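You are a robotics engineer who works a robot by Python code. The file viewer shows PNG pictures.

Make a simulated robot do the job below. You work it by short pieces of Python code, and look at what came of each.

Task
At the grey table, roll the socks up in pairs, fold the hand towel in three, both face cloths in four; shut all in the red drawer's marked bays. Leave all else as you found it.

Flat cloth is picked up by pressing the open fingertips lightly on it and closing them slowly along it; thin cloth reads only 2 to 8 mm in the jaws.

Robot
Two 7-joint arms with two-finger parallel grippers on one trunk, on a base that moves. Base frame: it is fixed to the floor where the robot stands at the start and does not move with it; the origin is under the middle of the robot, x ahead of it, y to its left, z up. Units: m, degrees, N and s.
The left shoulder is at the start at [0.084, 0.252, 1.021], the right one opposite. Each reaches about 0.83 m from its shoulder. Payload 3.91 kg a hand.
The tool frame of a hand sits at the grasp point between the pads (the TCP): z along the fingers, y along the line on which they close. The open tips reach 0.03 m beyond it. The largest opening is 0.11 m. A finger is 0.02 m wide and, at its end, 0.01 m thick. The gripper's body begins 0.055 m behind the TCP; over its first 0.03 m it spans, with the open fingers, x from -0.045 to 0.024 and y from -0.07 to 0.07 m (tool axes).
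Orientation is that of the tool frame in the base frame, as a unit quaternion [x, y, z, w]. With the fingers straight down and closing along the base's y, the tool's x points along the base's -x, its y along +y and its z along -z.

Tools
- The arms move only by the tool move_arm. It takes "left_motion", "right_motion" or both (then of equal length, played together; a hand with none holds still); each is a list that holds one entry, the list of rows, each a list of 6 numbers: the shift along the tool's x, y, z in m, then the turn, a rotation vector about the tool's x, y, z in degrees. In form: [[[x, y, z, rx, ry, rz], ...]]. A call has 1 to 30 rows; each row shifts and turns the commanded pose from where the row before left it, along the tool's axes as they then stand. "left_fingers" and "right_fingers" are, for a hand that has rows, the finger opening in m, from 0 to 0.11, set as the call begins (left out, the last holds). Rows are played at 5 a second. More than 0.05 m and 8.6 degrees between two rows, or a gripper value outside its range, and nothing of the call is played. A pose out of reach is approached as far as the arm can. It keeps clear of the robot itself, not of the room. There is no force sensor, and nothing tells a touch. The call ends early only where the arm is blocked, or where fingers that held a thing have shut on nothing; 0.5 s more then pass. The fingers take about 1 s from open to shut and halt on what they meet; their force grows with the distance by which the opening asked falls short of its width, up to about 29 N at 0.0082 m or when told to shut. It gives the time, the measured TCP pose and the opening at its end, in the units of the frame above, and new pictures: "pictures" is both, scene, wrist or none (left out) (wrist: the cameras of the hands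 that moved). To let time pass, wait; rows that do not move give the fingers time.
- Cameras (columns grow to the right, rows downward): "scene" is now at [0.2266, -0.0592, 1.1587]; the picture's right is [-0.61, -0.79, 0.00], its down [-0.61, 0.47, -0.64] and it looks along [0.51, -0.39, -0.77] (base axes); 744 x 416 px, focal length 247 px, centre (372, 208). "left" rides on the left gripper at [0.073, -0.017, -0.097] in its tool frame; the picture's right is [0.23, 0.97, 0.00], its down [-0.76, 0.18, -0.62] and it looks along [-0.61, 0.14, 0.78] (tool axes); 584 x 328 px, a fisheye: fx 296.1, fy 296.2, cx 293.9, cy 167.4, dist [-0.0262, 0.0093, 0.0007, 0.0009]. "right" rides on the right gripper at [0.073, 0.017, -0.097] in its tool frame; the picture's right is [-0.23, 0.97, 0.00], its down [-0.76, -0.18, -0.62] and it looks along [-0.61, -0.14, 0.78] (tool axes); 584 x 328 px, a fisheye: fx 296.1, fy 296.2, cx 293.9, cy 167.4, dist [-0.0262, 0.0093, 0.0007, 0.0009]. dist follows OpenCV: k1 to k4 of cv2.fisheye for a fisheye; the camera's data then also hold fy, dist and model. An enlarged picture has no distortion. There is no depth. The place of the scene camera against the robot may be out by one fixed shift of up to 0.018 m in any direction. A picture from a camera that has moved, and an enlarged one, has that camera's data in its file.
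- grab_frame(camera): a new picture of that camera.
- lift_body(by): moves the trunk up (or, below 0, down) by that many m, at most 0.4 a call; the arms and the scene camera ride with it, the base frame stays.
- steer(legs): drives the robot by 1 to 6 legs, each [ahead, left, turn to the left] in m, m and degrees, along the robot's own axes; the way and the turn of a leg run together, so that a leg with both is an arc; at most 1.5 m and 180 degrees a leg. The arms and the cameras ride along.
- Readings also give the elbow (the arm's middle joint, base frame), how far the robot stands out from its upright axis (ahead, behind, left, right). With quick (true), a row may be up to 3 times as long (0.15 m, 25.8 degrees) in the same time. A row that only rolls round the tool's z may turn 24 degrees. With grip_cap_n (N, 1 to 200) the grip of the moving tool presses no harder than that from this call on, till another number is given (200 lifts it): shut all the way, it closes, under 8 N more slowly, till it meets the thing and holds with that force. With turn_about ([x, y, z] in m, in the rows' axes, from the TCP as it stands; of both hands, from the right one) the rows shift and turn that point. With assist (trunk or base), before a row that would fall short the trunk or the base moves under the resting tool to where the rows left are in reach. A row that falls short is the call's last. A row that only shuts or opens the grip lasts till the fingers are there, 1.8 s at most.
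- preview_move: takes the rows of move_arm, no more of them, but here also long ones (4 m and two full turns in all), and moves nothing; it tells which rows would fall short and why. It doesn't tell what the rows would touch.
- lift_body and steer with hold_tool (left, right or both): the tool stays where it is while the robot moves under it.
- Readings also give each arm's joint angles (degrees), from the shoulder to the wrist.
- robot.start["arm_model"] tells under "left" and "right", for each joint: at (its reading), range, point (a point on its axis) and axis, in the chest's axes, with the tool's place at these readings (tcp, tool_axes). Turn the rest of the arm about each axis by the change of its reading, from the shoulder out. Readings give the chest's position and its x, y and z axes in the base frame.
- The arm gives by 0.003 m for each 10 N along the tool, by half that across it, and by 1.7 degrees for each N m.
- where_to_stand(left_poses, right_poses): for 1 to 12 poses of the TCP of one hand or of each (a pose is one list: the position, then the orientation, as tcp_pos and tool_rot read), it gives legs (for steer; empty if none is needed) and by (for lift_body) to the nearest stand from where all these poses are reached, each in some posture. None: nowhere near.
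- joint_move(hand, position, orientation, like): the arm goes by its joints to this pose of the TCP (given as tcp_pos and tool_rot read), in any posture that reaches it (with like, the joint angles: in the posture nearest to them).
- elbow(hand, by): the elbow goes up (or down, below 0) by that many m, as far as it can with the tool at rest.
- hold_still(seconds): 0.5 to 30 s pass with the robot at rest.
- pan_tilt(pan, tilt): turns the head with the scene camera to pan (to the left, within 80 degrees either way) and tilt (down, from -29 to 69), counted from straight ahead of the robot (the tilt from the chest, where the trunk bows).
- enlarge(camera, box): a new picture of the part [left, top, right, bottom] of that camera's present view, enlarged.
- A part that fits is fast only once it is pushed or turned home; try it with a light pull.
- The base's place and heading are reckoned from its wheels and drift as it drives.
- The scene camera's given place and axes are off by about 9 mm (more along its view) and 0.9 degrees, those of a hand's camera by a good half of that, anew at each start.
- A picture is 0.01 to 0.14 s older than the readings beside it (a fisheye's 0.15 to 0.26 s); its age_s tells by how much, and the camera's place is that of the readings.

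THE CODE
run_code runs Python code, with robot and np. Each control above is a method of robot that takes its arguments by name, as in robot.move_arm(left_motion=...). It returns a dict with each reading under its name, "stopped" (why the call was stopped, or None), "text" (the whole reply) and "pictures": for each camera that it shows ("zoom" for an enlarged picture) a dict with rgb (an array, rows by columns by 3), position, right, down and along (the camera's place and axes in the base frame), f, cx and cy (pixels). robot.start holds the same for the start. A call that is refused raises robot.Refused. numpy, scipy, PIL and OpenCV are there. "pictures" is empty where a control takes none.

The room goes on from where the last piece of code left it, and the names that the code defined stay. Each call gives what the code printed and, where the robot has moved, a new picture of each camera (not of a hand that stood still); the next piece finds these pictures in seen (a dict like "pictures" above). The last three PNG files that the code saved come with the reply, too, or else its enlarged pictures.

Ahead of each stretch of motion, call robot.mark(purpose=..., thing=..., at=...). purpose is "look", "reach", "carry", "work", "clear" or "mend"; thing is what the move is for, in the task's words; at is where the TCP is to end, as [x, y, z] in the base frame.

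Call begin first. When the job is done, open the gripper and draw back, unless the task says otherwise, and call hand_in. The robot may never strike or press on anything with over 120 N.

Request:
begin()

```text
The code runs in /workdir/runs/start0.
time_s: 0.0
left_tcp_pos: [0.4922, -0.08, 0.9609]
left_tool_rot: [-0.003, 1.0, 0.003, -0.002]
left_width: 0.11
left_joint angles: [138.7, -1.9, -85.3, 75.3, -77.2, 97.8, -101.0]
left_elbow: [0.4051, 0.211, 1.1039]
right_tcp_pos: [0.3526, -0.4618, 0.9541]
right_tool_rot: [-0.004, 1.0, 0.0, 0.0]
right_width: 0.11
right_joint angles: [-56.4, 86.8, 114.6, 122.2, 103.2, -109.8, 30.9]
right_elbow: [0.093, -0.586, 1.0339]
trunk travel left (down, up): [-0.281, 0.233]
robot x, y, heading: [-0.0005, -0.0035, -0.0]
stands out: [0.54, 0.32, 0.31, 0.65]
chest position: [0.0672, -0.0, 1.0326]
chest axes: [[0.8233, 0.0, -0.5676], [0.0, 1.0, 0.0], [0.5676, 0.0, 0.8233]]
head pan, tilt: [-37.8, 50.0]
at 0 s; pictures: scene, right, left
```

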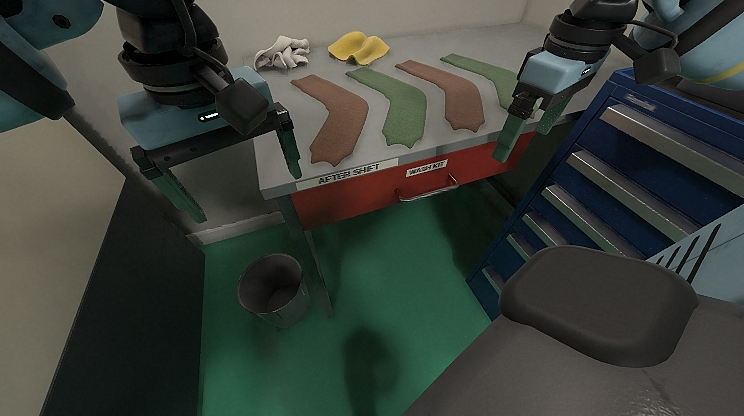

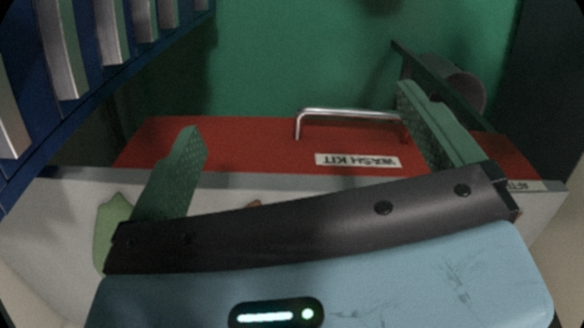

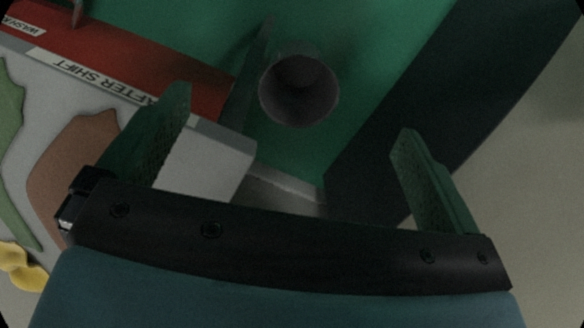

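```python
import json
s=robot.start
for k,v in s.items():
    if k=='pictures':
        for c,p in v.items():
            print(c,{kk:(vv if kk!='rgb' else vv.shape) for kk,vv in p.items()})
    else: print(k, v)
r=robot.enlarge(camera='scene',box=[230,0,600,210])
print({kk:(vv if kk!='rgb' else vv.shape) for kk,vv in r['pictures']['zoom'].items()})
```

```text
stopped None
text time_s: 0.0
left_tcp_pos: [0.4922, -0.08, 0.9609]
left_tool_rot: [-0.003, 1.0, 0.003, -0.002]
left_width: 0.11
left_joint angles: [138.7, -1.9, -85.3, 75.3, -77.2, 97.8, -101.0]
left_elbow: [0.4051, 0.211, 1.1039]
right_tcp_pos: [0.3526, -0.4618, 0.9541]
right_tool_rot: [-0.004, 1.0, 0.0, 0.0]
right_width: 0.11
right_joint angles: [-56.4, 86.8, 114.6, 122.2, 103.2, -109.8, 30.9]
right_elbow: [0.093, -0.586, 1.0339]
trunk travel left (down, up): [-0.281, 0.233]
robot x, y, heading: [-0.0005, -0.0035, -0.0]
stands out: [0.54, 0.32, 0.31, 0.65]
chest position: [0.0672, -0.0, 1.0326]
chest axes: [[0.8233, 0.0, -0.5676], [0.0, 1.0, 0.0], [0.5676, 0.0, 0.8233]]
head pan, tilt: [-37.8, 50.0]
time_s 0.0
left_tcp_pos [0.4922, -0.08, 0.9609]
left_tool_rot [-0.003, 1.0, 0.003, -0.002]
left_width 0.11
left_joint angles [138.7, -1.9, -85.3, 75.3, -77.2, 97.8, -101.0]
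left_elbow [0.4051, 0.211, 1.1039]
right_tcp_pos [0.3526, -0.4618, 0.9541]
right_tool_rot [-0.004, 1.0, 0.0, 0.0]
right_width 0.11
right_joint angles [-56.4, 86.8, 114.6, 122.2, 103.2, -109.8, 30.9]
right_elbow [0.093, -0.586, 1.0339]
trunk travel left (down, up) [-0.281, 0.233]
robot x, y, heading [-0.0005, -0.0035, -0.0]
stands out [0.54, 0.32, 0.31, 0.65]
chest position [0.0672, -0.0, 1.0326]
chest axes [[0.8233, 0.0, -0.5676], [0.0, 1.0, 0.0], [0.5676, 0.0, 0.8233]]
head pan, tilt [-37.8, 50.0]
scene {'position': array([ 0.2266, -0.0592,  1.1587]), 'right': array([-0.6125, -0.7905,  0.    ]), 'down': array([-0.6059,  0.4695, -0.6422]), 'along': array([ 0.5077, -0.3934, -0.7665]), 'f': 247.1, 'cx': 372.0, 'cy': 208.0, 'age_s': 0.023, 'rgb': (416, 744, 3)}
right {'position': array([ 0.2794, -0.4459,  1.0502]), 'right': array([2.215e-01, 9.752e-01, 2.000e-04]), 'down': array([ 0.7632, -0.1735,  0.6224]), 'along': array([ 0.607 , -0.1377, -0.7827]), 'f': 296.1, 'cx': 293.9, 'cy': 167.4, 'fy': 296.2, 'dist': array([-0.0262,  0.0093,  0.0007,  0.0009]), 'model': 'fisheye', 'age_s': 0.196, 'rgb': (328, 584, 3)}
left {'position': array([ 0.4191, -0.0976,  1.0589]), 'right': array([-0.2303,  0.9731,  0.0063]), 'down': array([0.7643, 0.1769, 0.6202]), 'along': array([ 0.6023,  0.1475, -0.7845]), 'f': 296.1, 'cx': 293.9, 'cy': 167.4, 'fy': 296.2, 'dist': array([-0.0262,  0.0093,  0.0007,  0.0009]), 'model': 'fisheye', 'age_s': 0.183, 'rgb': (328, 584, 3)}
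arm_model {'left': {'at': [138.65, -1.94, -85.32, 75.33, -77.17, 97.8, -101.03], 'range': [[-66.0, 170.0], [-23.0, 147.0], [-147.0, 147.0], [2.0, 144.0], [-164.0, 164.0], [-115.0, 115.0], [-172.0, 172.0]], 'point': [[0.02, 0.182, 0.0], [0.02, 0.252, 0.0], [0.0859, 0.2486, 0.0749], [0.2372, 0.2108, 0.2505], [0.2655, 0.1218, 0.2935], [0.2836, -0.0812, 0.3389], [0.3146, -0.081, 0.2935]], 'axis': [[0.0, -1.0, 0.0], [-0.7507, 0.0, 0.6607], [-0.6603, 0.0339, -0.7503], [0.7464, -0.0815, -0.6605], [-0.0864, 0.9722, -0.2176], [0.8092, 0.1959, 0.554], [-0.5641, -0.005, 0.8257]], 'slides': [False, False, False, False, False, False, False], 'tcp': [0.3908, -0.0803, 0.1821], 'tool_axes': [[-0.8257, -0.0046, -0.5641], [-0.0066, 1.0, 0.0016], [0.5641, 0.005, -0.8257]]}, 'right': {'at': [-56.36, 86.8, 114.56, 122.15, 103.16, -109.79, 30.85], 'range': [[-66.0, 170.0], [-23.0, 147.0], [-147.0, 147.0], [2.0, 144.0], [-164.0, 164.0], [-115.0, 115.0], [-172.0, 172.0]], 'point': [[0.02, -0.182, 0.0], [0.02, -0.252, 0.0], [0.0154, -0.3517, -0.0031], [0.0203, -0.5858, 0.0152], [0.0737, -0.564, 0.1002], [0.1719, -0.462, 0.2538], [0.2031, -0.462, 0.2085]], 'axis': [[0.0, -1.0, 0.0], [-0.5539, 0.0, 0.8326], [-0.0465, -0.9984, -0.031], [-0.8493, 0.0232, 0.5274], [0.47, 0.4883, 0.7353], [0.4275, -0.8547, 0.2944], [0.5675, 0.0002, -0.8234]], 'slides': [False, False, False, False, False, False, False], 'tcp': [0.2797, -0.4619, 0.0974], 'tool_axes': [[-0.8234, -0.0072, -0.5675], [-0.0061, 1.0, -0.0039], [0.5675, 0.0002, -0.8234]]}}
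{'position': array([ 0.2266, -0.0592,  1.1587]), 'right': array([-0.6125, -0.7905,  0.    ]), 'down': array([-0.6059,  0.4695, -0.6422]), 'along': array([ 0.5077, -0.3934, -0.7665]), 'f': 489.6, 'cx': 286.8, 'cy': 412.0, 'age_s': 0.023, 'rgb': (416, 744, 3)}
at 0 s; pictures: 002_zoom.png
```

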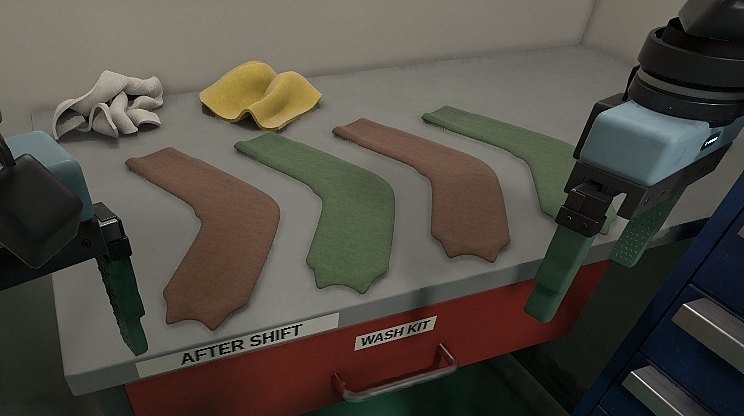

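```python
from PIL import Image
import cv2
from scipy.spatial.transform import Rotation as Rot
def save(img,name): Image.fromarray(img).save(name)
def zoom(cam,box,name=None):
    r=robot.enlarge(camera=cam,box=box); p=r['pictures']['zoom']
    if name: save(p['rgb'],name)
    return p
z1=zoom('scene',[240,15,400,105],'a.png')
z2=zoom('scene',[440,0,744,170],'b.png')
z3=zoom('scene',[250,120,550,290],'c.png')
```

```text
at 0 s; pictures: a.png, b.png, c.png
```

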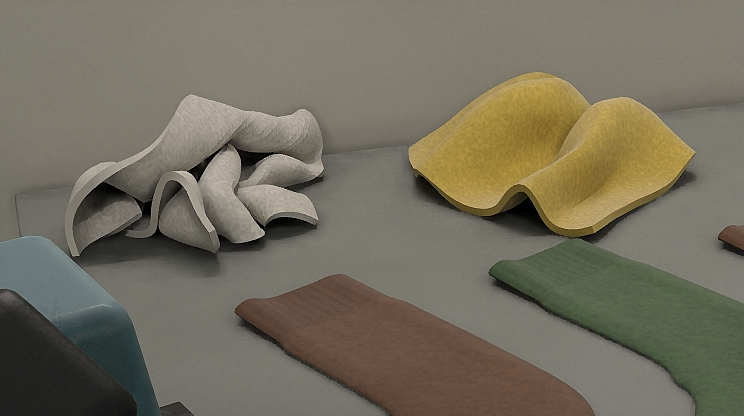

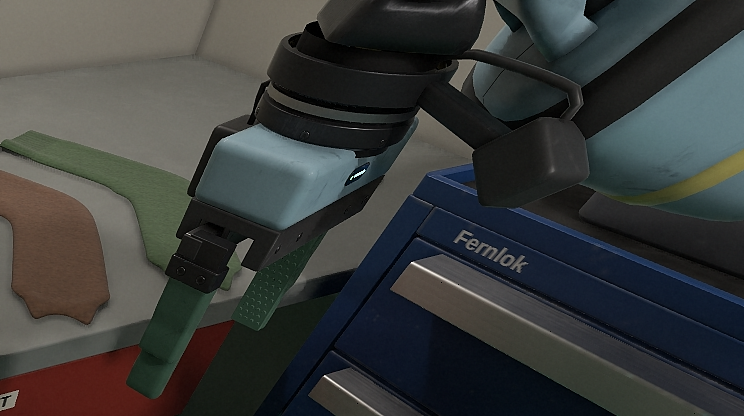

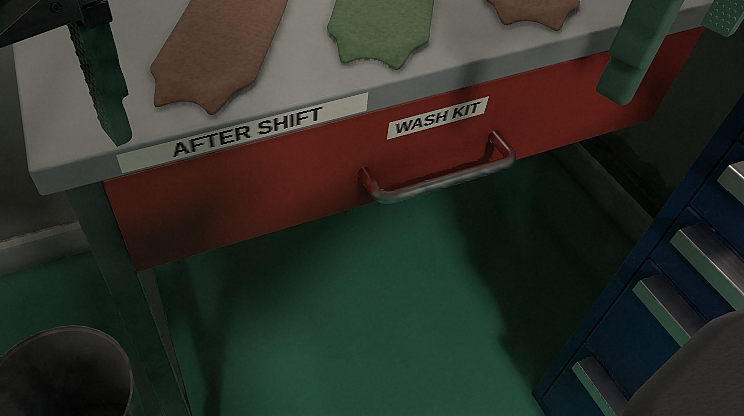

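```python
def ray(p,u,v):
    if p.get('model')=='fisheye':
        K=np.array([[p['f'],0,p['cx']],[0,p['fy'],p['cy']],[0,0,1.]])
        xy=cv2.fisheye.undistortPoints(np.array([[[u,v]]],float),K,np.array(p['dist'],float))[0,0]
        x,y=xy
    else:
        x=(u-p['cx'])/p['f']; y=(v-p['cy'])/p['f']
    d=x*np.array(p['right'])+y*np.array(p['down'])+np.array(p['along'])
    return np.array(p['position'],float),d/np.linalg.norm(d)
def onz(p,u,v,z):
    o,d=ray(p,u,v); return o+d*(z-o[2])/d[2]
def tri(*obs):
    A=np.zeros((3,3));b=np.zeros(3);rs=[]
    for p,u,v in obs:
        o,d=ray(p,u,v);M=np.eye(3)-np.outer(d,d);A+=M;b+=M@o;rs.append((o,M))
    x=np.linalg.solve(A,b)
    return x,[round(float(np.linalg.norm(M@(x-o))),4) for o,M in rs]
def proj(p,X):
    X=np.atleast_2d(np.array(X,float))-p['position']
    x=X@np.array(p['right']);y=X@np.array(p['down']);z=X@np.array(p['along'])
    if p.get('model')=='fisheye':
        r=np.hypot(x,y)+1e-12;th=np.arctan2(r,z);k=p['dist']
        td=th*(1+k[0]*th**2+k[1]*th**4+k[2]*th**6+k[3]*th**8)
        return np.stack([p['cx']+p['f']*td*x/r,p['cy']+p['fy']*td*y/r],-1)
    z=np.where(z>1e-3,z,1e-3)
    return np.stack([p['cx']+p['f']*x/z,p['cy']+p['f']*y/z],-1)
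np.set_printoptions(precision=4,suppress=True)
S0=robot.start['pictures']['scene'];R0=robot.start['pictures']['right'];L0=robot.start['pictures']['left']
zr=zoom('right',[260,90,584,230],'a.png')
zl=zoom('left',[0,0,300,200],'b.png')
print(zr.keys())
```

```text
dict_keys(['position', 'right', 'down', 'along', 'f', 'cx', 'cy', 'age_s', 'rgb'])
at 0 s; pictures: a.png, b.png
```

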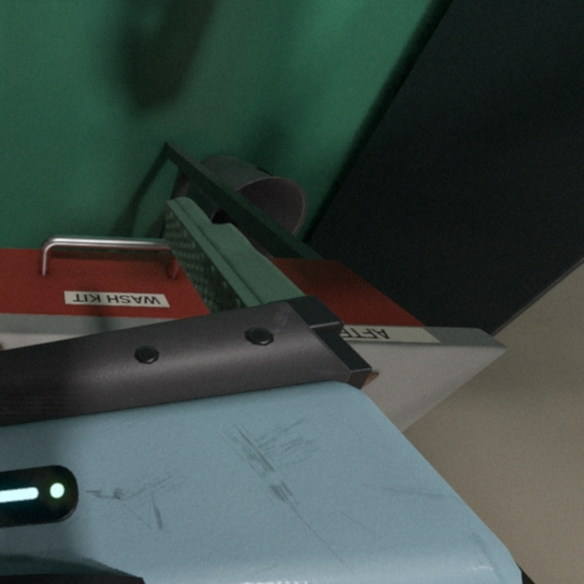

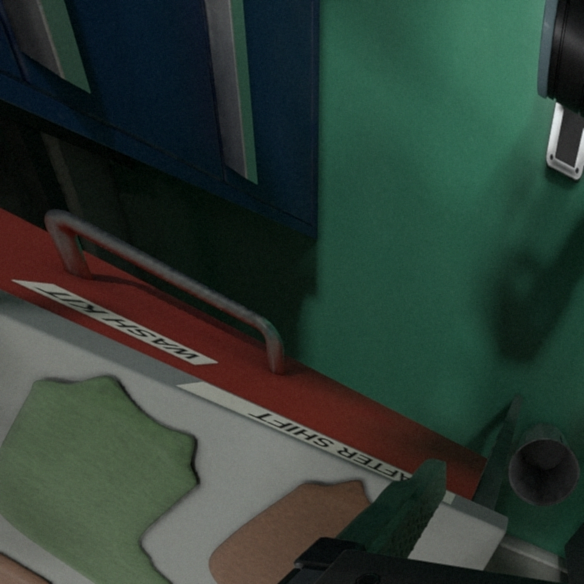

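```python
print('corner',tri((z3,29,174),(zr,506,349),(zl,505,529)))
print('label WK left top',tri((z3,388,122),(zr,170,307),(zl,188,364)))
print('label WK right top',tri((z3,489,97),(zr,65,304),(zl,12,281)))
print('handle L root',tri((z3,364,174),(zl,277,372)))
print('handle R root',tri((z3,495,137),(zl,79,273),(zr,44,275)))
print('AS label top right',tri((z3,368,93),(zl,177,386)))
```

```text
corner (array([ 0.5827, -0.0918,  0.8416]), [0.0058, 0.0028, 0.0042])
label WK left top (array([ 0.5002, -0.3701,  0.8038]), [0.0038, 0.0018, 0.0037])
label WK right top (array([ 0.4721, -0.4657,  0.803 ]), [0.0021, 0.001, 0.0012])
handle L root (array([ 0.5038, -0.3471,  0.7504]), [0.0024, 0.0024])
handle R root (array([ 0.4655, -0.4837,  0.7507]), [0.0043, 0.0009, 0.005])
AS label top right (array([ 0.5017, -0.3385,  0.8501]), [0.0013, 0.0013])
at 0 s; pictures: none, as the robot has not moved
```

```python
def ortho(p,z,x0,x1,y0,y1,s=1000,grid=0.1,T=None):
    # picture: up = +x, left = +y ; T maps (a,b)->base xy
    H=int((x1-x0)*s);W=int((y1-y0)*s)
    a=x1-(np.arange(H)+.5)/s;b=y1-(np.arange(W)+.5)/s
    A,B=np.meshgrid(a,b,indexing='ij')
    P=np.stack([A.ravel(),B.ravel(),np.full(A.size,z)],-1)
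    if T is not None: P=T(P)
    uv=proj(p,P).reshape(H,W,2).astype(np.float32)
    im=cv2.remap(p['rgb'],uv[...,0],uv[...,1],cv2.INTER_CUBIC)
    im=np.ascontiguousarray(im)
    if grid:
        ov=im.copy()
        for g in np.arange(np.ceil(x0/grid-1e-6),x1/grid):
            r=int((x1-g*grid)*s);cv2.line(ov,(0,r),(W,r),(0,255,255),1);cv2.putText(im,'%.2f'%(g*grid),(2,r-2),0,0.4,(255,255,0),1);cv2.putText(ov,'%.2f'%(g*grid),(2,r-2),0,0.4,(255,255,0),1)
        for g in np.arange(np.ceil(y0/grid-1e-6),y1/grid):
            c=int((y1-g*grid)*s);cv2.line(ov,(c,0),(c,H),(0,255,255),1);cv2.putText(im,'%.2f'%(g*grid),(c+2,12),0,0.4,(255,255,0),1);cv2.putText(ov,'%.2f'%(g*grid),(c+2,12),0,0.4,(255,255,0),1)
        im=cv2.addWeighted(im,0.75,ov,0.25,0)
    return im
save(ortho(S0,0.845,0.0,1.2,-1.4,0.3,s=700),'a.png')
save(ortho(S0,0.0,-0.5,1.5,-1.5,1.0,s=400,grid=0.2),'b.png')
```

```text
at 0 s; pictures: a.png, b.png
```

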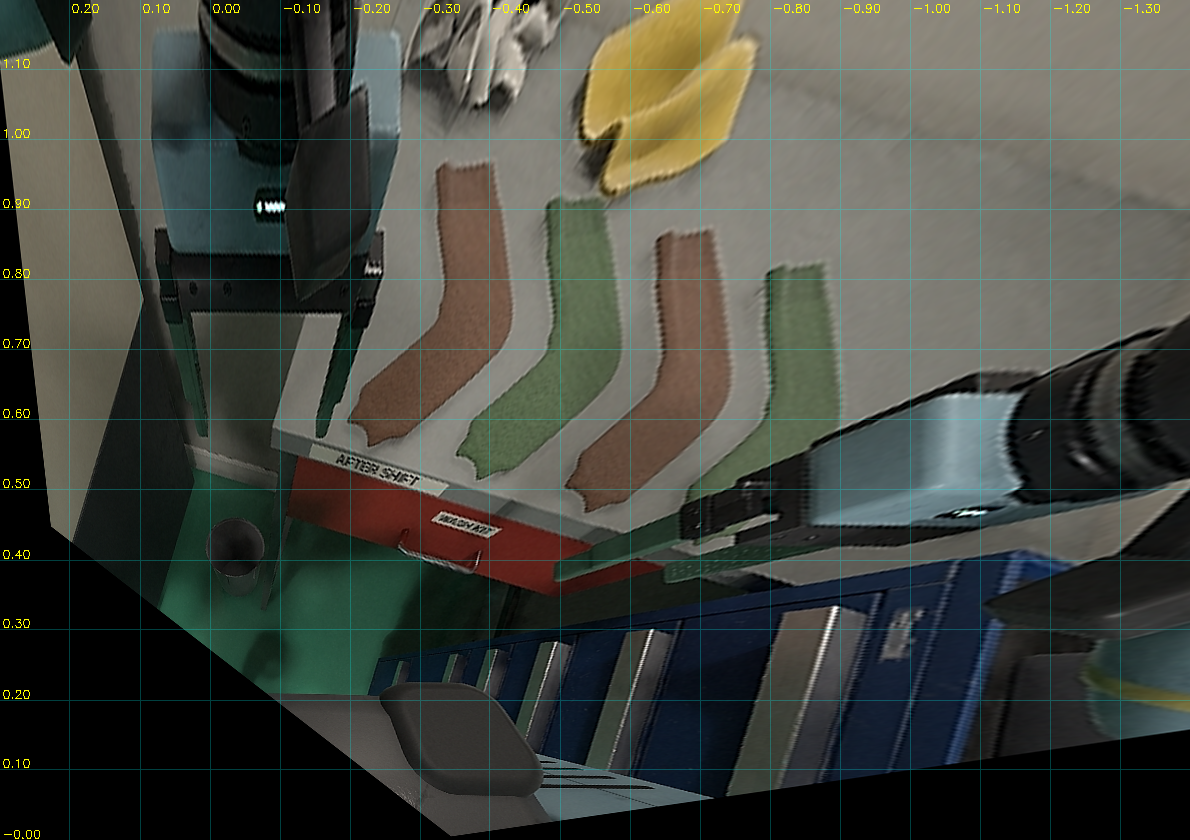

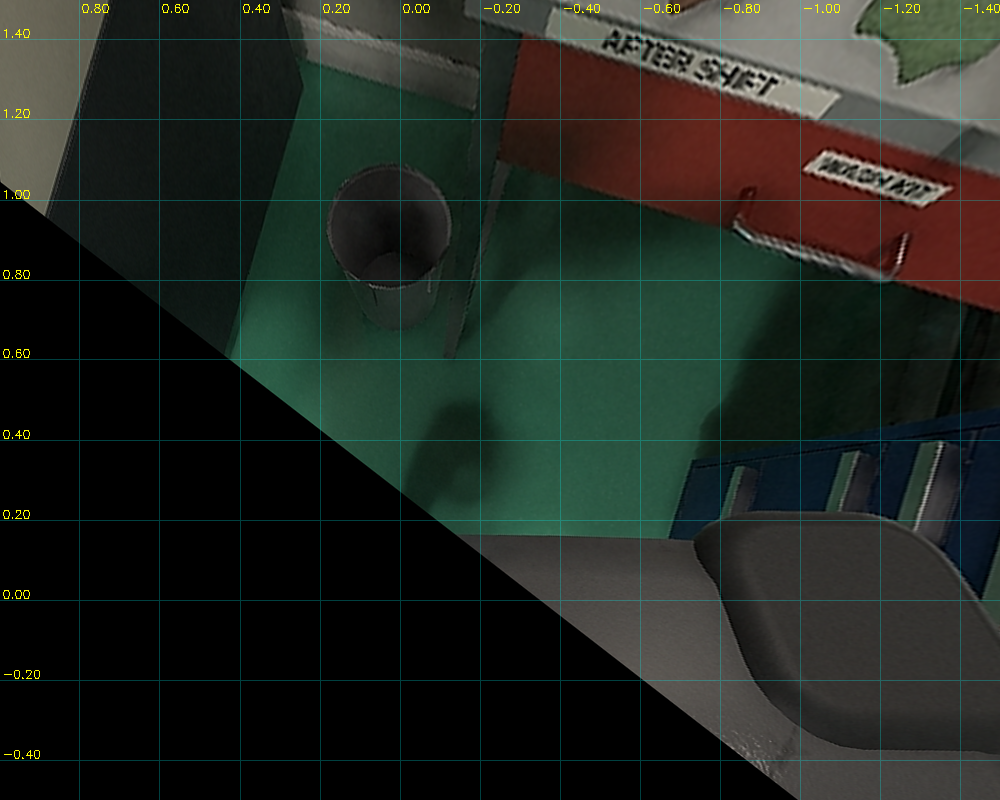

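```python
robot.mark(purpose='look',thing='the cloths and the room round the grey table',at=[0.3526,-0.4618,0.9541])
r=robot.pan_tilt(pan=-70,tilt=25)
S1=r['pictures']['scene'];save(S1['rgb'],'a.png')
print(r['text'])
```

```text
time_s: 1.4
left_tcp_pos: [0.4922, -0.08, 0.9609]
left_tool_rot: [-0.003, 1.0, 0.003, -0.002]
left_width: 0.11
left_joint angles: [138.6, -1.9, -85.3, 75.3, -77.2, 97.8, -101.0]
left_elbow: [0.4051, 0.211, 1.1039]
right_tcp_pos: [0.3526, -0.4618, 0.9541]
right_tool_rot: [-0.004, 1.0, 0.0, 0.0]
right_width: 0.11
right_joint angles: [-56.4, 86.8, 114.6, 122.2, 103.2, -109.8, 30.9]
right_elbow: [0.093, -0.586, 1.0339]
trunk travel left (down, up): [-0.281, 0.233]
robot x, y, heading: [-0.0005, -0.0035, -0.0]
stands out: [0.54, 0.32, 0.31, 0.65]
chest position: [0.0672, -0.0, 1.0326]
chest axes: [[0.8233, 0.0, -0.5676], [0.0, 1.0, 0.0], [0.5676, 0.0, 0.8233]]
head pan, tilt: [-70.0, 25.0]
at 1 s; pictures: scene, a.png
```

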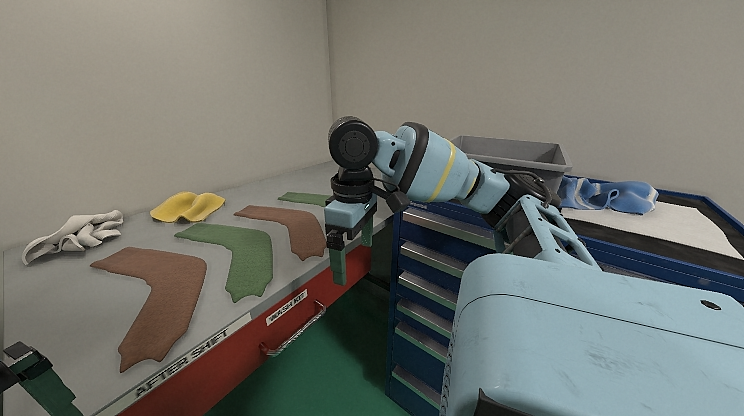

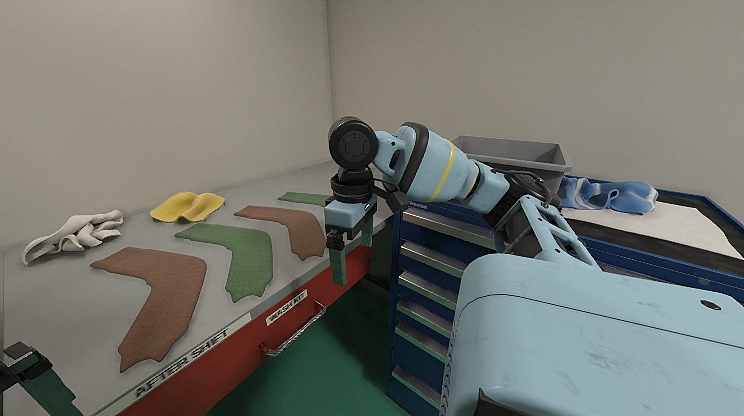

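```python
z4=zoom('scene',[530,150,744,270],'a.png')
z5=zoom('scene',[440,110,600,200],'b.png')
z6=zoom('scene',[10,180,240,300],'c.png')
```

```text
at 1 s; pictures: a.png, b.png, c.png
```

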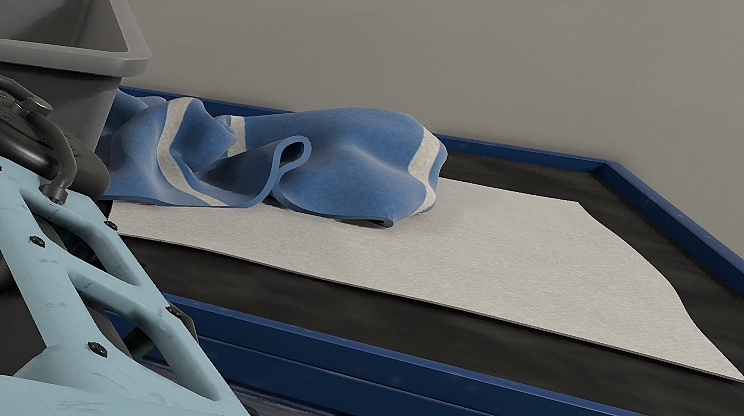

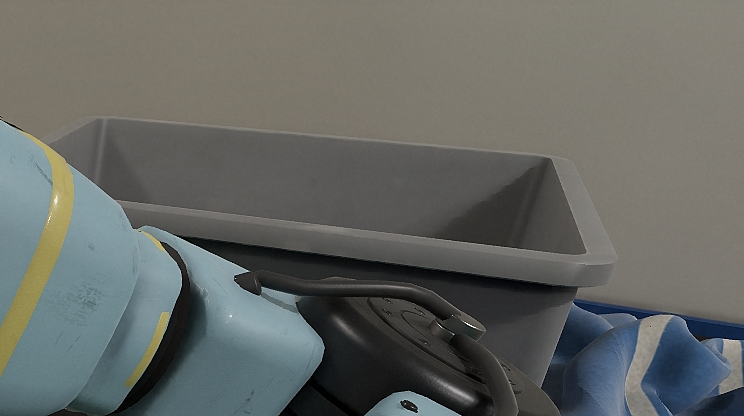

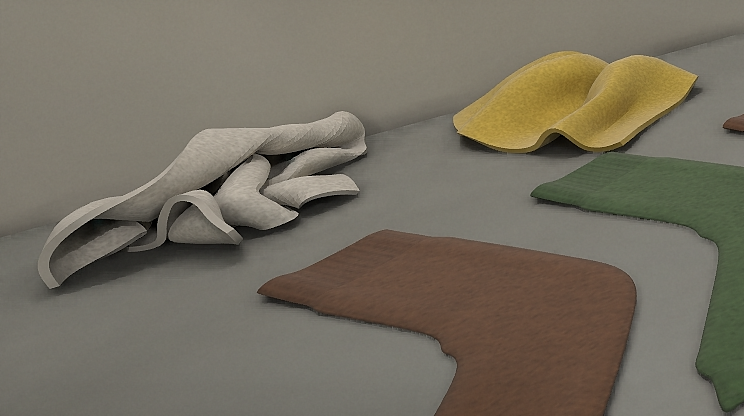

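```python
# cabinet vertical edge: floor corner
print(onz(S0,467,281,0))
o,d=ray(z2,428,176); 
for z in (0.9,0.95,1.0,1.05): print(z,onz(z2,428,176,z))
print(tri((S0,467,281),(zl,317,238)))
for z in (0.92,0.95,0.98):
    print(z,[onz(z4,u,v,z).round(3) for u,v in [(108,232),(744,380),(579,202),(440,180),(612,161)]])
```

```text
[ 0.3396 -0.7361  0.    ]
0.9 [ 0.3766 -0.9545  0.9   ]
0.95 [ 0.3476 -0.7815  0.95  ]
1.0 [ 0.3186 -0.6085  1.    ]
1.05 [ 0.2896 -0.4354  1.05  ]
(array([ 0.3417, -0.749 , -0.0217]), [0.0002, 0.0002])
0.92 [array([-0.069, -0.806,  0.92 ]), array([-0.341, -0.715,  0.92 ]), array([-0.435, -0.994,  0.92 ]), array([-0.36 , -1.013,  0.92 ]), array([-0.529, -1.119,  0.92 ])]
0.95 [array([-0.042, -0.733,  0.95 ]), array([-0.286, -0.652,  0.95 ]), array([-0.37 , -0.902,  0.95 ]), array([-0.302, -0.919,  0.95 ]), array([-0.454, -1.014,  0.95 ])]
0.98 [array([-0.015, -0.661,  0.98 ]), array([-0.23 , -0.589,  0.98 ]), array([-0.304, -0.81 ,  0.98 ]), array([-0.245, -0.825,  0.98 ]), array([-0.379, -0.909,  0.98 ])]
at 1 s; pictures: none, as the robot has not moved
```

```python
robot.mark(purpose='look',thing='the hand towel and face cloths on the cabinet',at=[0.3526,-0.4618,1.18])
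r=robot.lift_body(by=0.23)
print(r['text'])
S2=robot.grab_frame(camera='scene')['pictures']['scene']
print({k:v for k,v in S2.items() if k!='rgb'})
```

```text
time_s: 4.9
left_tcp_pos: [0.493, -0.0796, 1.1881]
left_tool_rot: [-0.003, 1.0, 0.003, -0.005]
left_width: 0.11
left_joint angles: [109.5, -9.3, -86.3, 50.5, -81.6, 99.5, -118.8]
left_elbow: [0.321, 0.1691, 1.3269]
right_tcp_pos: [0.3539, -0.4616, 1.1822]
right_tool_rot: [-0.003, 1.0, -0.002, -0.001]
right_width: 0.11
right_joint angles: [-19.5, 103.2, 38.4, 108.6, 104.5, -96.4, 26.4]
right_elbow: [0.0689, -0.5719, 1.3308]
trunk travel left (down, up): [-0.511, 0.003]
robot x, y, heading: [-0.0004, -0.0035, -0.0]
stands out: [0.54, 0.28, 0.32, 0.64]
chest position: [-0.0147, 0.0002, 1.2607]
chest axes: [[0.9913, 0.0001, -0.1315], [-0.0001, 1.0, 0.0], [0.1315, 0.0, 0.9913]]
head pan, tilt: [-70.0, 25.0]
{'position': array([ 0.0535, -0.1128,  1.4616]), 'right': array([-0.9398, -0.3417,  0.0002]), 'down': array([-0.1444,  0.3967, -0.9065]), 'along': array([ 0.3096, -0.852 , -0.4222]), 'f': 247.1, 'cx': 372.0, 'cy': 208.0, 'age_s': 0.028}
at 5 s; pictures: scene, right, left
```

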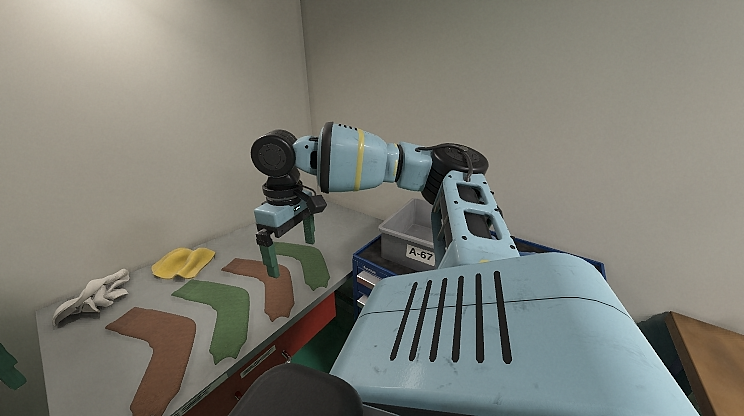

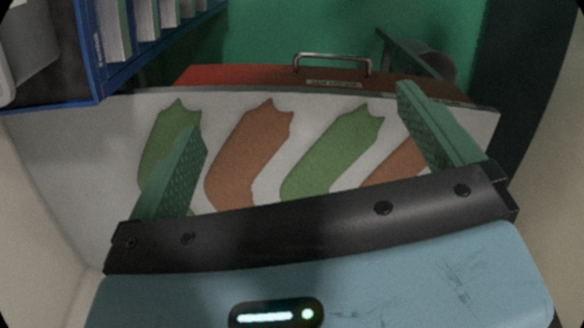

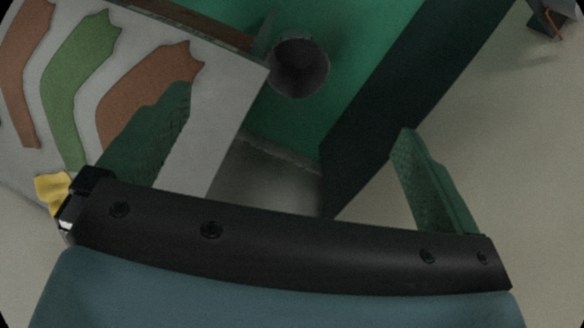

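```python
robot.mark(purpose='look',thing='the room to the left, for driving',at=[0.3539,-0.4616,1.1822])
r=robot.pan_tilt(pan=65,tilt=30)
S3=r['pictures']['scene']
print({k:v for k,v in S3.items() if k!='rgb'})
```

```text
{'position': array([0.0618, 0.1062, 1.4512]), 'right': array([ 0.906 , -0.4232,  0.    ]), 'down': array([-0.2112, -0.4522, -0.8665]), 'along': array([ 0.3667,  0.7851, -0.4991]), 'f': 247.1, 'cx': 372.0, 'cy': 208.0, 'age_s': 0.035}
at 7 s; pictures: scene
```

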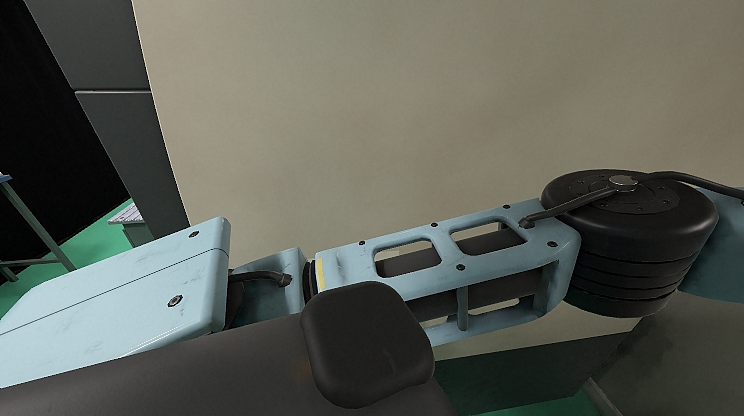

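```python
ZT=0.845
pts=[onz(z3,29,174,ZT),onz(z3,368,92,ZT),onz(z3,600,32,ZT)]
print(pts)
print([onz(S2,u,v,ZT).round(3) for u,v in [(352,273),(175,414),(36,312),(255,222),(385,222)]])
R2=seen.get('right');
rr=robot.grab_frame(camera='right')['pictures']['right']; ll=robot.grab_frame(camera='left')['pictures']['left']
print([onz(rr,u,v,ZT).round(3) for u,v in [(500,113),(300,93),(110,97)]])
print([onz(ll,u,v,ZT).round(3) for u,v in [(270,71),(100,2),(207,196)]])
TH=np.radians(-17.0);C0=np.array([0.585,-0.092,0])
def setT(th,c):
    global TH,C0,RT
    TH=th;C0=np.array([c[0],c[1],0.]);RT=Rot.from_euler('z',TH).as_matrix()
setT(TH,C0)
def T2B(P): return np.array(P,float)@RT.T+C0
def B2T(P): return (np.array(P,float)-C0)@RT
save(ortho(S0,ZT,-0.1,0.7,-1.1,0.1,s=900,T=T2B),'a.png')
save(ortho(S2,ZT,-0.1,0.7,-1.1,0.1,s=900,T=T2B),'b.png')
save(ortho(rr,ZT,-0.1,0.7,-1.1,0.1,s=900,T=T2B),'c.png')
print(onz(zl,560,100,0.05),onz(zl,570,180,0.03))
```

```text
[array([ 0.5857, -0.0881,  0.845 ]), array([ 0.5059, -0.3422,  0.845 ]), array([ 0.4411, -0.5657,  0.845 ])]
[array([ 0.378, -0.785,  0.845]), array([ 0.545, -0.243,  0.845]), array([ 1.224, -0.282,  0.845]), array([ 1.025, -0.982,  0.845]), array([ 0.382, -1.216,  0.845])]
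[array([ 0.574, -0.099,  0.845]), array([ 0.472, -0.481,  0.845]), array([ 0.381, -0.816,  0.845])]
[array([ 0.58 , -0.094,  0.845]), array([ 0.495, -0.401,  0.845]), array([ 0.876, -0.177,  0.845])]
[ 0.013  -0.1416  0.05  ] [ 0.1001 -0.0892  0.03  ]
at 7 s; pictures: a.png, b.png, c.png
```

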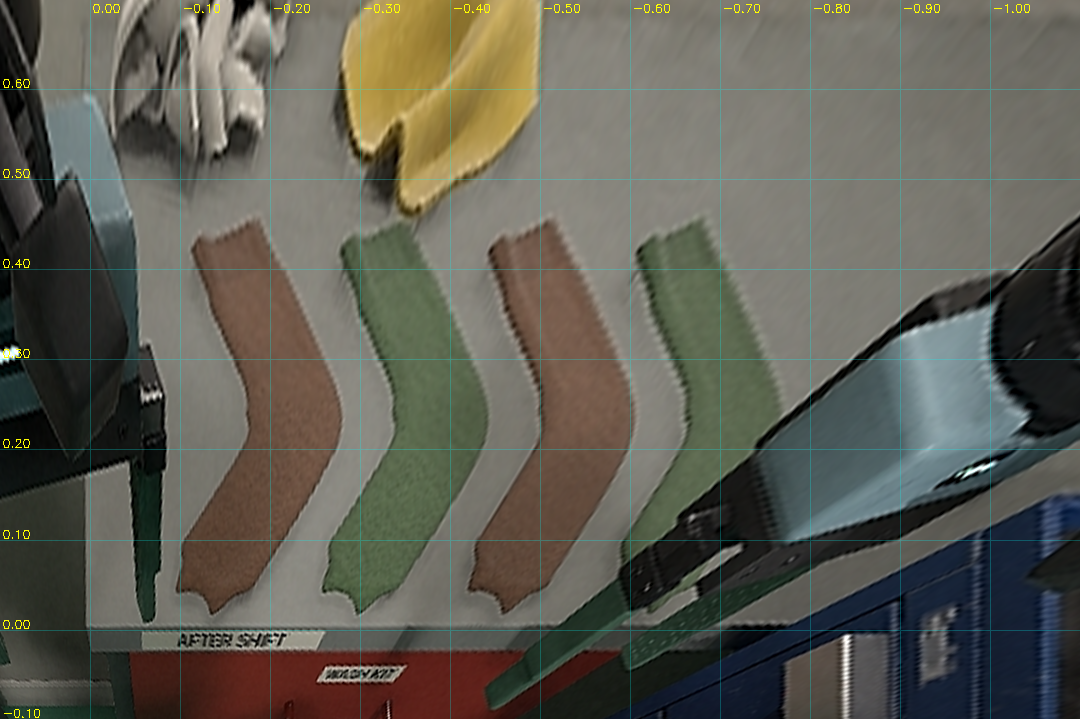

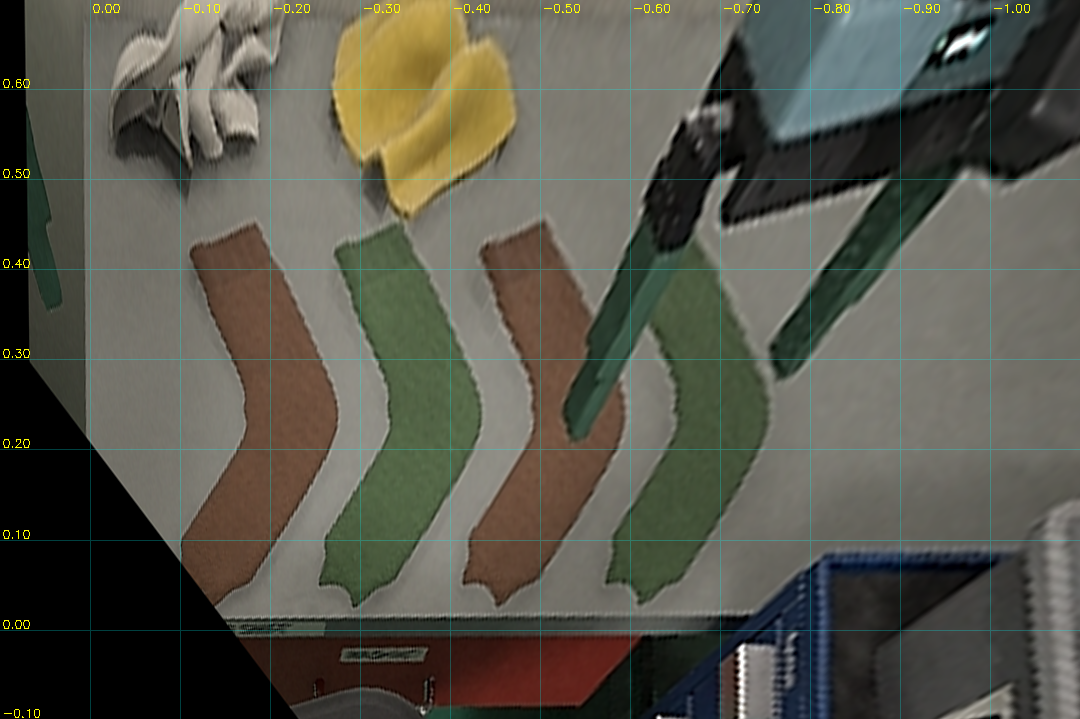

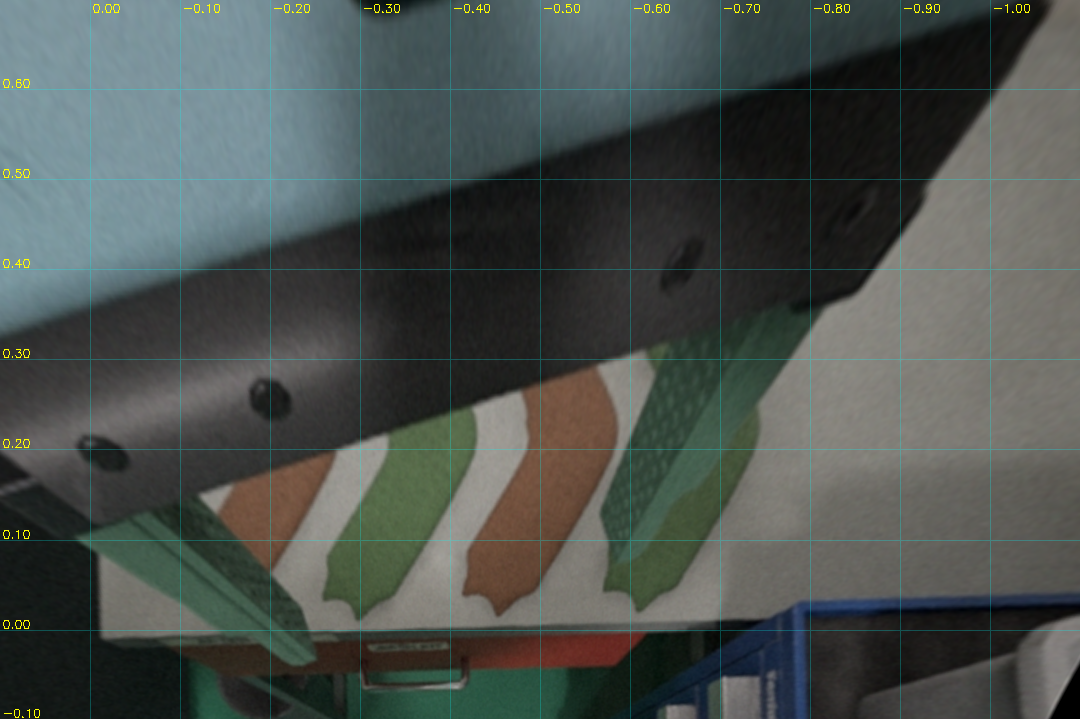

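```python
za=zoom('right',[0,0,200,130],'a.png')
zb=zoom('left',[100,0,500,100],'b.png')
zc=zoom('right',[100,0,500,100],'c.png')
for z in (za,zb,zc): print({k:v for k,v in z.items() if k!='rgb'})
```

```text
{'position': array([ 0.2794, -0.4451,  1.2799]), 'right': array([ 0.2241,  0.9746, -0.0031]), 'down': array([ 0.7621, -0.1733,  0.6238]), 'along': array([ 0.6074, -0.1421, -0.7816]), 'f': 290.2, 'cx': 622.1, 'cy': 622.1, 'age_s': 0.174}
{'position': array([ 0.4194, -0.0981,  1.2888]), 'right': array([-0.2306,  0.9731,  0.009 ]), 'down': array([0.7658, 0.1757, 0.6186]), 'along': array([ 0.6003,  0.1496, -0.7856]), 'f': 306.0, 'cx': 278.4, 'cy': 451.2, 'age_s': 0.161}
{'position': array([ 0.2794, -0.4451,  1.2799]), 'right': array([ 0.2241,  0.9746, -0.0031]), 'down': array([ 0.7621, -0.1733,  0.6238]), 'along': array([ 0.6074, -0.1421, -0.7816]), 'f': 306.0, 'cx': 278.4, 'cy': 451.2, 'age_s': 0.174}
at 7 s; pictures: a.png, b.png, c.png
```

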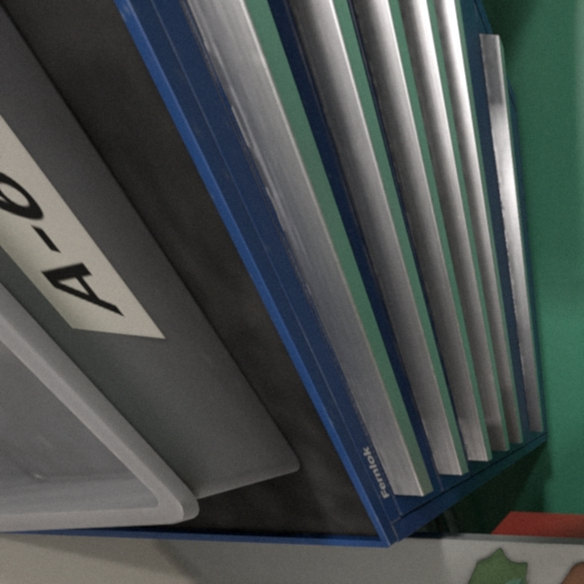

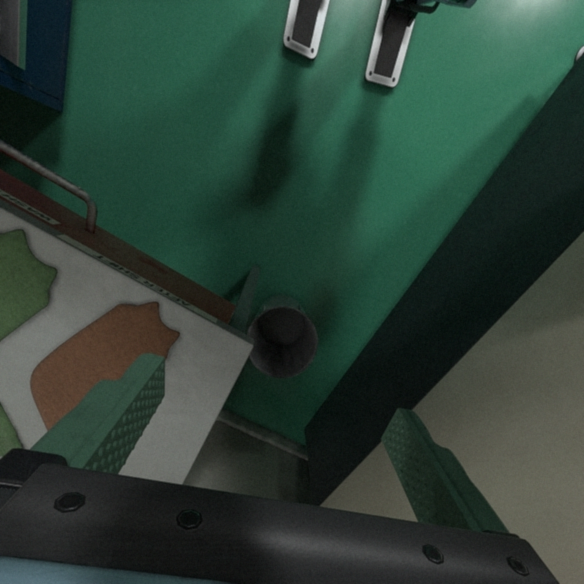

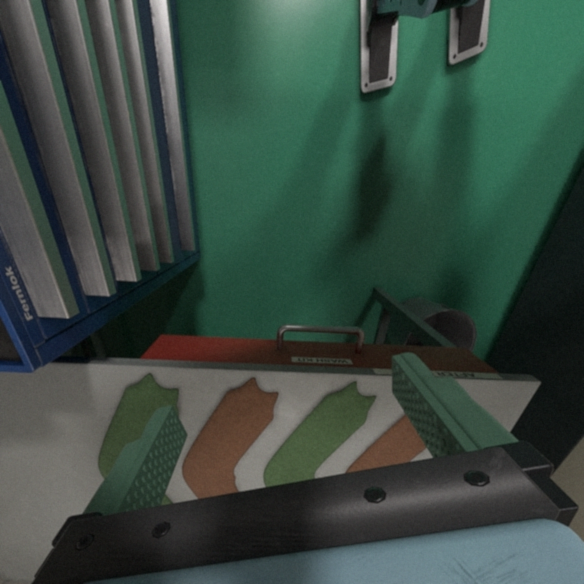

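```python
from scipy.optimize import least_squares
from scipy.spatial.transform import Slerp
AM=robot.start['arm_model']
ST={}
def upd(r):
    for k,v in r.items():
        if k not in('pictures','text'): ST[k]=v
    return r
upd(r)
def chest(): return np.array(ST['chest position']),np.array(ST['chest axes']).T
def fk(h,q,ch=None,full=False):
    m=AM[h];R=np.eye(3);t=np.zeros(3);pts=[]
    for i in range(7):
        p=np.array(m['point'][i]);a=np.array(m['axis'][i]);a=a/np.linalg.norm(a)
        pts.append(R@p+t)
        Ri=Rot.from_rotvec(a*np.radians(q[i]-m['at'][i])).as_matrix()
        t=R@(p-Ri@p)+t;R=R@Ri
    cp,cR=ch if ch is not None else chest()
    P=cp+cR@(R@np.array(m['tcp'])+t);RR=cR@R@np.array(m['tool_axes']).T
    RR=Rot.from_matrix(RR).as_matrix()
    if full: return P,RR,[cp+cR@x for x in pts]
    return P,RR
def pose(h): return np.array(ST[h+'_tcp_pos']),Rot.from_quat(ST[h+'_tool_rot']).as_matrix()
def joints(h): return np.array(ST[h+'_joint angles'])
for h in('left','right'):
    P,R=fk(h,joints(h));print(h,P-pose(h)[0],np.degrees(Rot.from_matrix(R.T@pose(h)[1]).magnitude()))
def ik(h,P,R,q0,ch=None,w=0.002,fix={}):
    rg=np.array(AM[h]['range']);q0=np.clip(np.array(q0,float),rg[:,0]+1.01,rg[:,1]-1.01)
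    def f(q):
        p,r=fk(h,q,ch)
        return np.concatenate([(p-P)*100,Rot.from_matrix(R.T@r).as_rotvec()*30,w*(q-q0),[0.3*(q[i]-v) for i,v in fix.items()]])
    s=least_squares(f,q0,bounds=(rg[:,0]+1,rg[:,1]-1))
    p,r=fk(h,s.x,ch)
    return s.x,np.linalg.norm(p-P),np.degrees(Rot.from_matrix(R.T@r).magnitude())
# tub
print(B2T(tri((za,197,515),(S2,379,228))[0]),tri((za,197,515),(S2,379,228))[1])
print(B2T(tri((za,389,546),(S2,353,254))[0]))
print(B2T(onz(z5,615,255,1.07)),B2T(onz(z5,570,158,1.07)))
```

```text
left [-0.0001  0.0002  0.0001] 0.18707073902939636
right [-0.0004  0.0004 -0.0007] 0.19831900023927723
[-0.0874 -0.7631  1.0493] [0.0036, 0.0036]
[-0.0293 -0.6918  0.9618]
[-0.4011 -0.7914  1.07  ] [-0.375  -1.0636  1.07  ]
at 7 s; pictures: none, as the robot has not moved
```

```python
def nrm(a): a=np.array(a,float);return a/np.linalg.norm(a)
def Rzx(z,x):   # tool axes given in table frame -> base rotation
    z=nrm(z);x=np.array(x,float);x=nrm(x-z*(x@z));return RT@np.stack([x,np.cross(z,x),z],1)
def Rd(yaw=0,tilt=0,tdir=0):
    # fingers down, camera toward the robot at yaw 0; tilt: fingers swing toward table direction tdir
    R=Rot.from_euler('z',yaw,degrees=True).as_matrix()@np.diag([-1.,1,-1])
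    ax=np.array([np.sin(np.radians(tdir)),-np.cos(np.radians(tdir)),0])
    return RT@Rot.from_rotvec(ax*np.radians(tilt)).as_matrix()@R
def ang(Ra,Rb): return np.degrees(Rot.from_matrix(Ra.T@Rb).magnitude())
def plan(ways,v=0.22,w=40,sm=0.4,start=None):
    hs=list(ways);n=len(ways[hs[0]])
    W={h:[(start or {}).get(h) or pose(h)]+[(np.array(p,float),r) for p,r in ways[h]] for h in hs}
    vs=v if hasattr(v,'__len__') else [v]*n
    Ts=[max(0.02,max(max(np.linalg.norm(W[h][i+1][0]-W[h][i][0])/vs[i],ang(W[h][i][1],W[h][i+1][1])/w) for h in hs)) for i in range(n)]
    tt=np.concatenate([[0],np.cumsum(Ts)]);N=int(np.ceil((tt[-1]+sm)/0.2-1e-6));tt=tt*(N*0.2-sm)/tt[-1] if N*0.2>sm else tt
    out={}
    for h in hs:
        Ps=np.array([p for p,r in W[h]]);sl=Slerp(tt,Rot.from_matrix([r for p,r in W[h]]));L=[]
        for k in range(1,N+1):
            ts=np.clip(np.linspace(k*0.2-sm,k*0.2,11),0,tt[-1])
            L.append((np.array([np.interp(ts,tt,Ps[:,j]).mean() for j in range(3)]),sl(ts).mean().as_matrix()))
        L[-1]=W[h][-1];out[h]=[W[h][0]]+L
    return out
def torows(L):
    return [[float(x) for x in np.concatenate([L[i][1].T@(L[i+1][0]-L[i][0]),np.degrees(Rot.from_matrix(L[i][1].T@L[i+1][1]).as_rotvec())])] for i in range(len(L)-1)]
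def prev(pl):
    return robot.preview_move(**{h+'_motion':[torows(L)[:30]] for h,L in pl.items()})
def rep(h):
    P,R=pose(h);return '%s uvz %s w %.4f q %s elbow %s'%(h,B2T(P),ST[h+'_width'],joints(h),B2T(ST[h+'_elbow']).round(2))
def play(pl,fl=None,fr=None,**kw):
    rows={h:torows(L) for h,L in pl.items()};n=len(next(iter(rows.values())));nc=int(np.ceil(n/30));cuts=np.linspace(0,n,nc+1).round().astype(int)
    for a,b in zip(cuts[:-1],cuts[1:]):
        k={h+'_motion':[rows[h][a:b]] for h in rows}
        if fl is not None and 'left' in rows:k['left_fingers']=fl
        if fr is not None and 'right' in rows:k['right_fingers']=fr
        r=upd(robot.move_arm(**k,**kw))
        if r['stopped']: print('STOPPED',r['stopped']);break
    for h,L in pl.items(): print(rep(h),'err',RT.T@(pose(h)[0]-L[-1][0]),round(ang(pose(h)[1],L[-1][1]),1))
    return r
def go(left=None,right=None,fl=None,fr=None,v=0.22,w=40,sm=0.4,start=None,**kw):
    ways={h:x for h,x in(('left',left),('right',right)) if x}
    return play(plan(ways,v,w,sm,start),fl,fr,**kw)
def leg_to(uv,head):  # one arc to table place uv and heading (deg, from table's u)
    x,y,a=ST['robot x, y, heading'];a=np.radians(a);d=T2B([uv[0],uv[1],0])[:2]-[x,y]
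    d=np.array([[np.cos(a),np.sin(a)],[-np.sin(a),np.cos(a)]])@d;t=(TH+np.radians(head)-a+np.pi)%(2*np.pi)-np.pi
    V=np.eye(2) if abs(t)<1e-4 else np.array([[np.sin(t),-(1-np.cos(t))],[1-np.cos(t),np.sin(t)]])/t
    s=np.linalg.solve(V,d);return [float(s[0]),float(s[1]),float(np.degrees(t))]
def snap(c='scene'): return robot.grab_frame(camera=c)['pictures'][c]
leg=leg_to((-0.30,-0.26),0);print(leg)
robot.mark(purpose='reach',thing='socks on the grey table',at=list(T2B([0.05,-0.72,1.18])))
upd(robot.pan_tilt(pan=0,tilt=52))
r=upd(robot.steer(legs=[leg]));print(r['text'])
```

```text
[0.25795989734221275, -0.2145730047035774, -17.00000000000001]
time_s: 11.9
left_tcp_pos: [0.6725, -0.4818, 1.1919]
left_tool_rot: [0.15, 0.989, 0.004, -0.002]
left_width: 0.11
left_joint angles: [109.8, -9.4, -86.2, 50.5, -81.6, 99.6, -118.8]
left_elbow: [0.5839, -0.194, 1.3291]
right_tcp_pos: [0.4242, -0.8027, 1.185]
right_tool_rot: [0.15, 0.989, -0.002, 0.0]
right_width: 0.11
right_joint angles: [-19.2, 103.0, 38.7, 108.8, 104.5, -96.7, 26.4]
right_elbow: [0.1201, -0.823, 1.331]
trunk travel left (down, up): [-0.512, 0.002]
robot x, y, heading: [0.2286, -0.2565, -17.6]
stands out: [0.54, 0.28, 0.32, 0.64]
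chest position: [0.2131, -0.2515, 1.2611]
chest axes: [[0.9452, -0.2994, -0.1304], [0.3019, 0.9533, -0.0008], [0.1246, -0.0386, 0.9915]]
head pan, tilt: [0.0, 52.1]
at 12 s; pictures: scene, right, left
```

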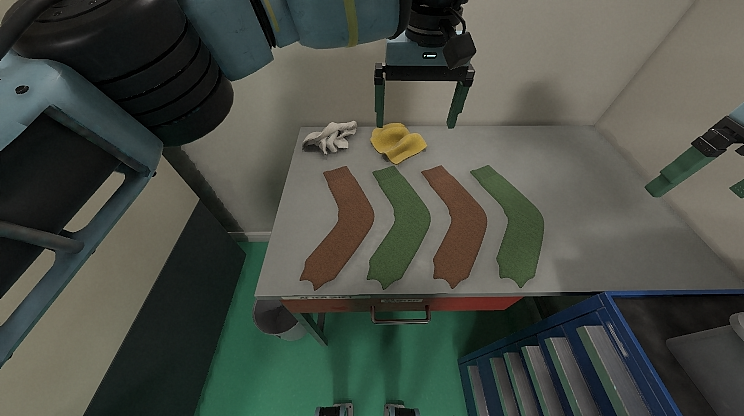

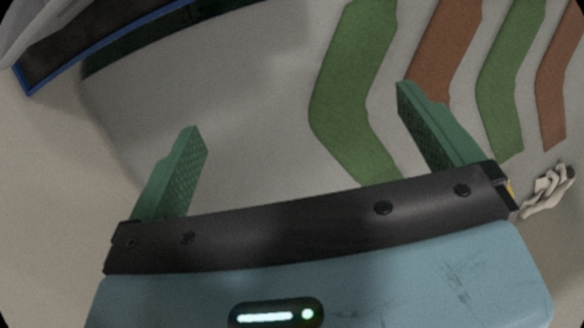

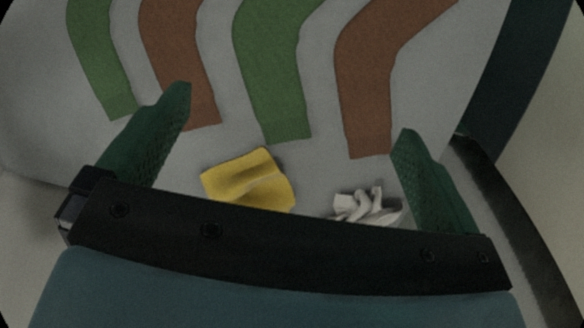

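```python
S4=seen['scene'];L4=seen['left'];R4=seen['right']
print({k:v for k,v in S4.items() if k!='rgb'})
zs=zoom('scene',[245,115,585,305],'a.png')
zl4=zoom('left',[60,0,460,240],'b.png')
zr4=zoom('right',[290,0,584,200],'c.png')
```

```text
{'position': array([ 0.3283, -0.288 ,  1.4101]), 'right': array([-0.3023, -0.9532,  0.0008]), 'down': array([-0.7512,  0.2377, -0.6157]), 'along': array([ 0.5867, -0.1867, -0.788 ]), 'f': 247.1, 'cx': 372.0, 'cy': 208.0, 'age_s': 0.049}
at 12 s; pictures: a.png, b.png, c.png
```

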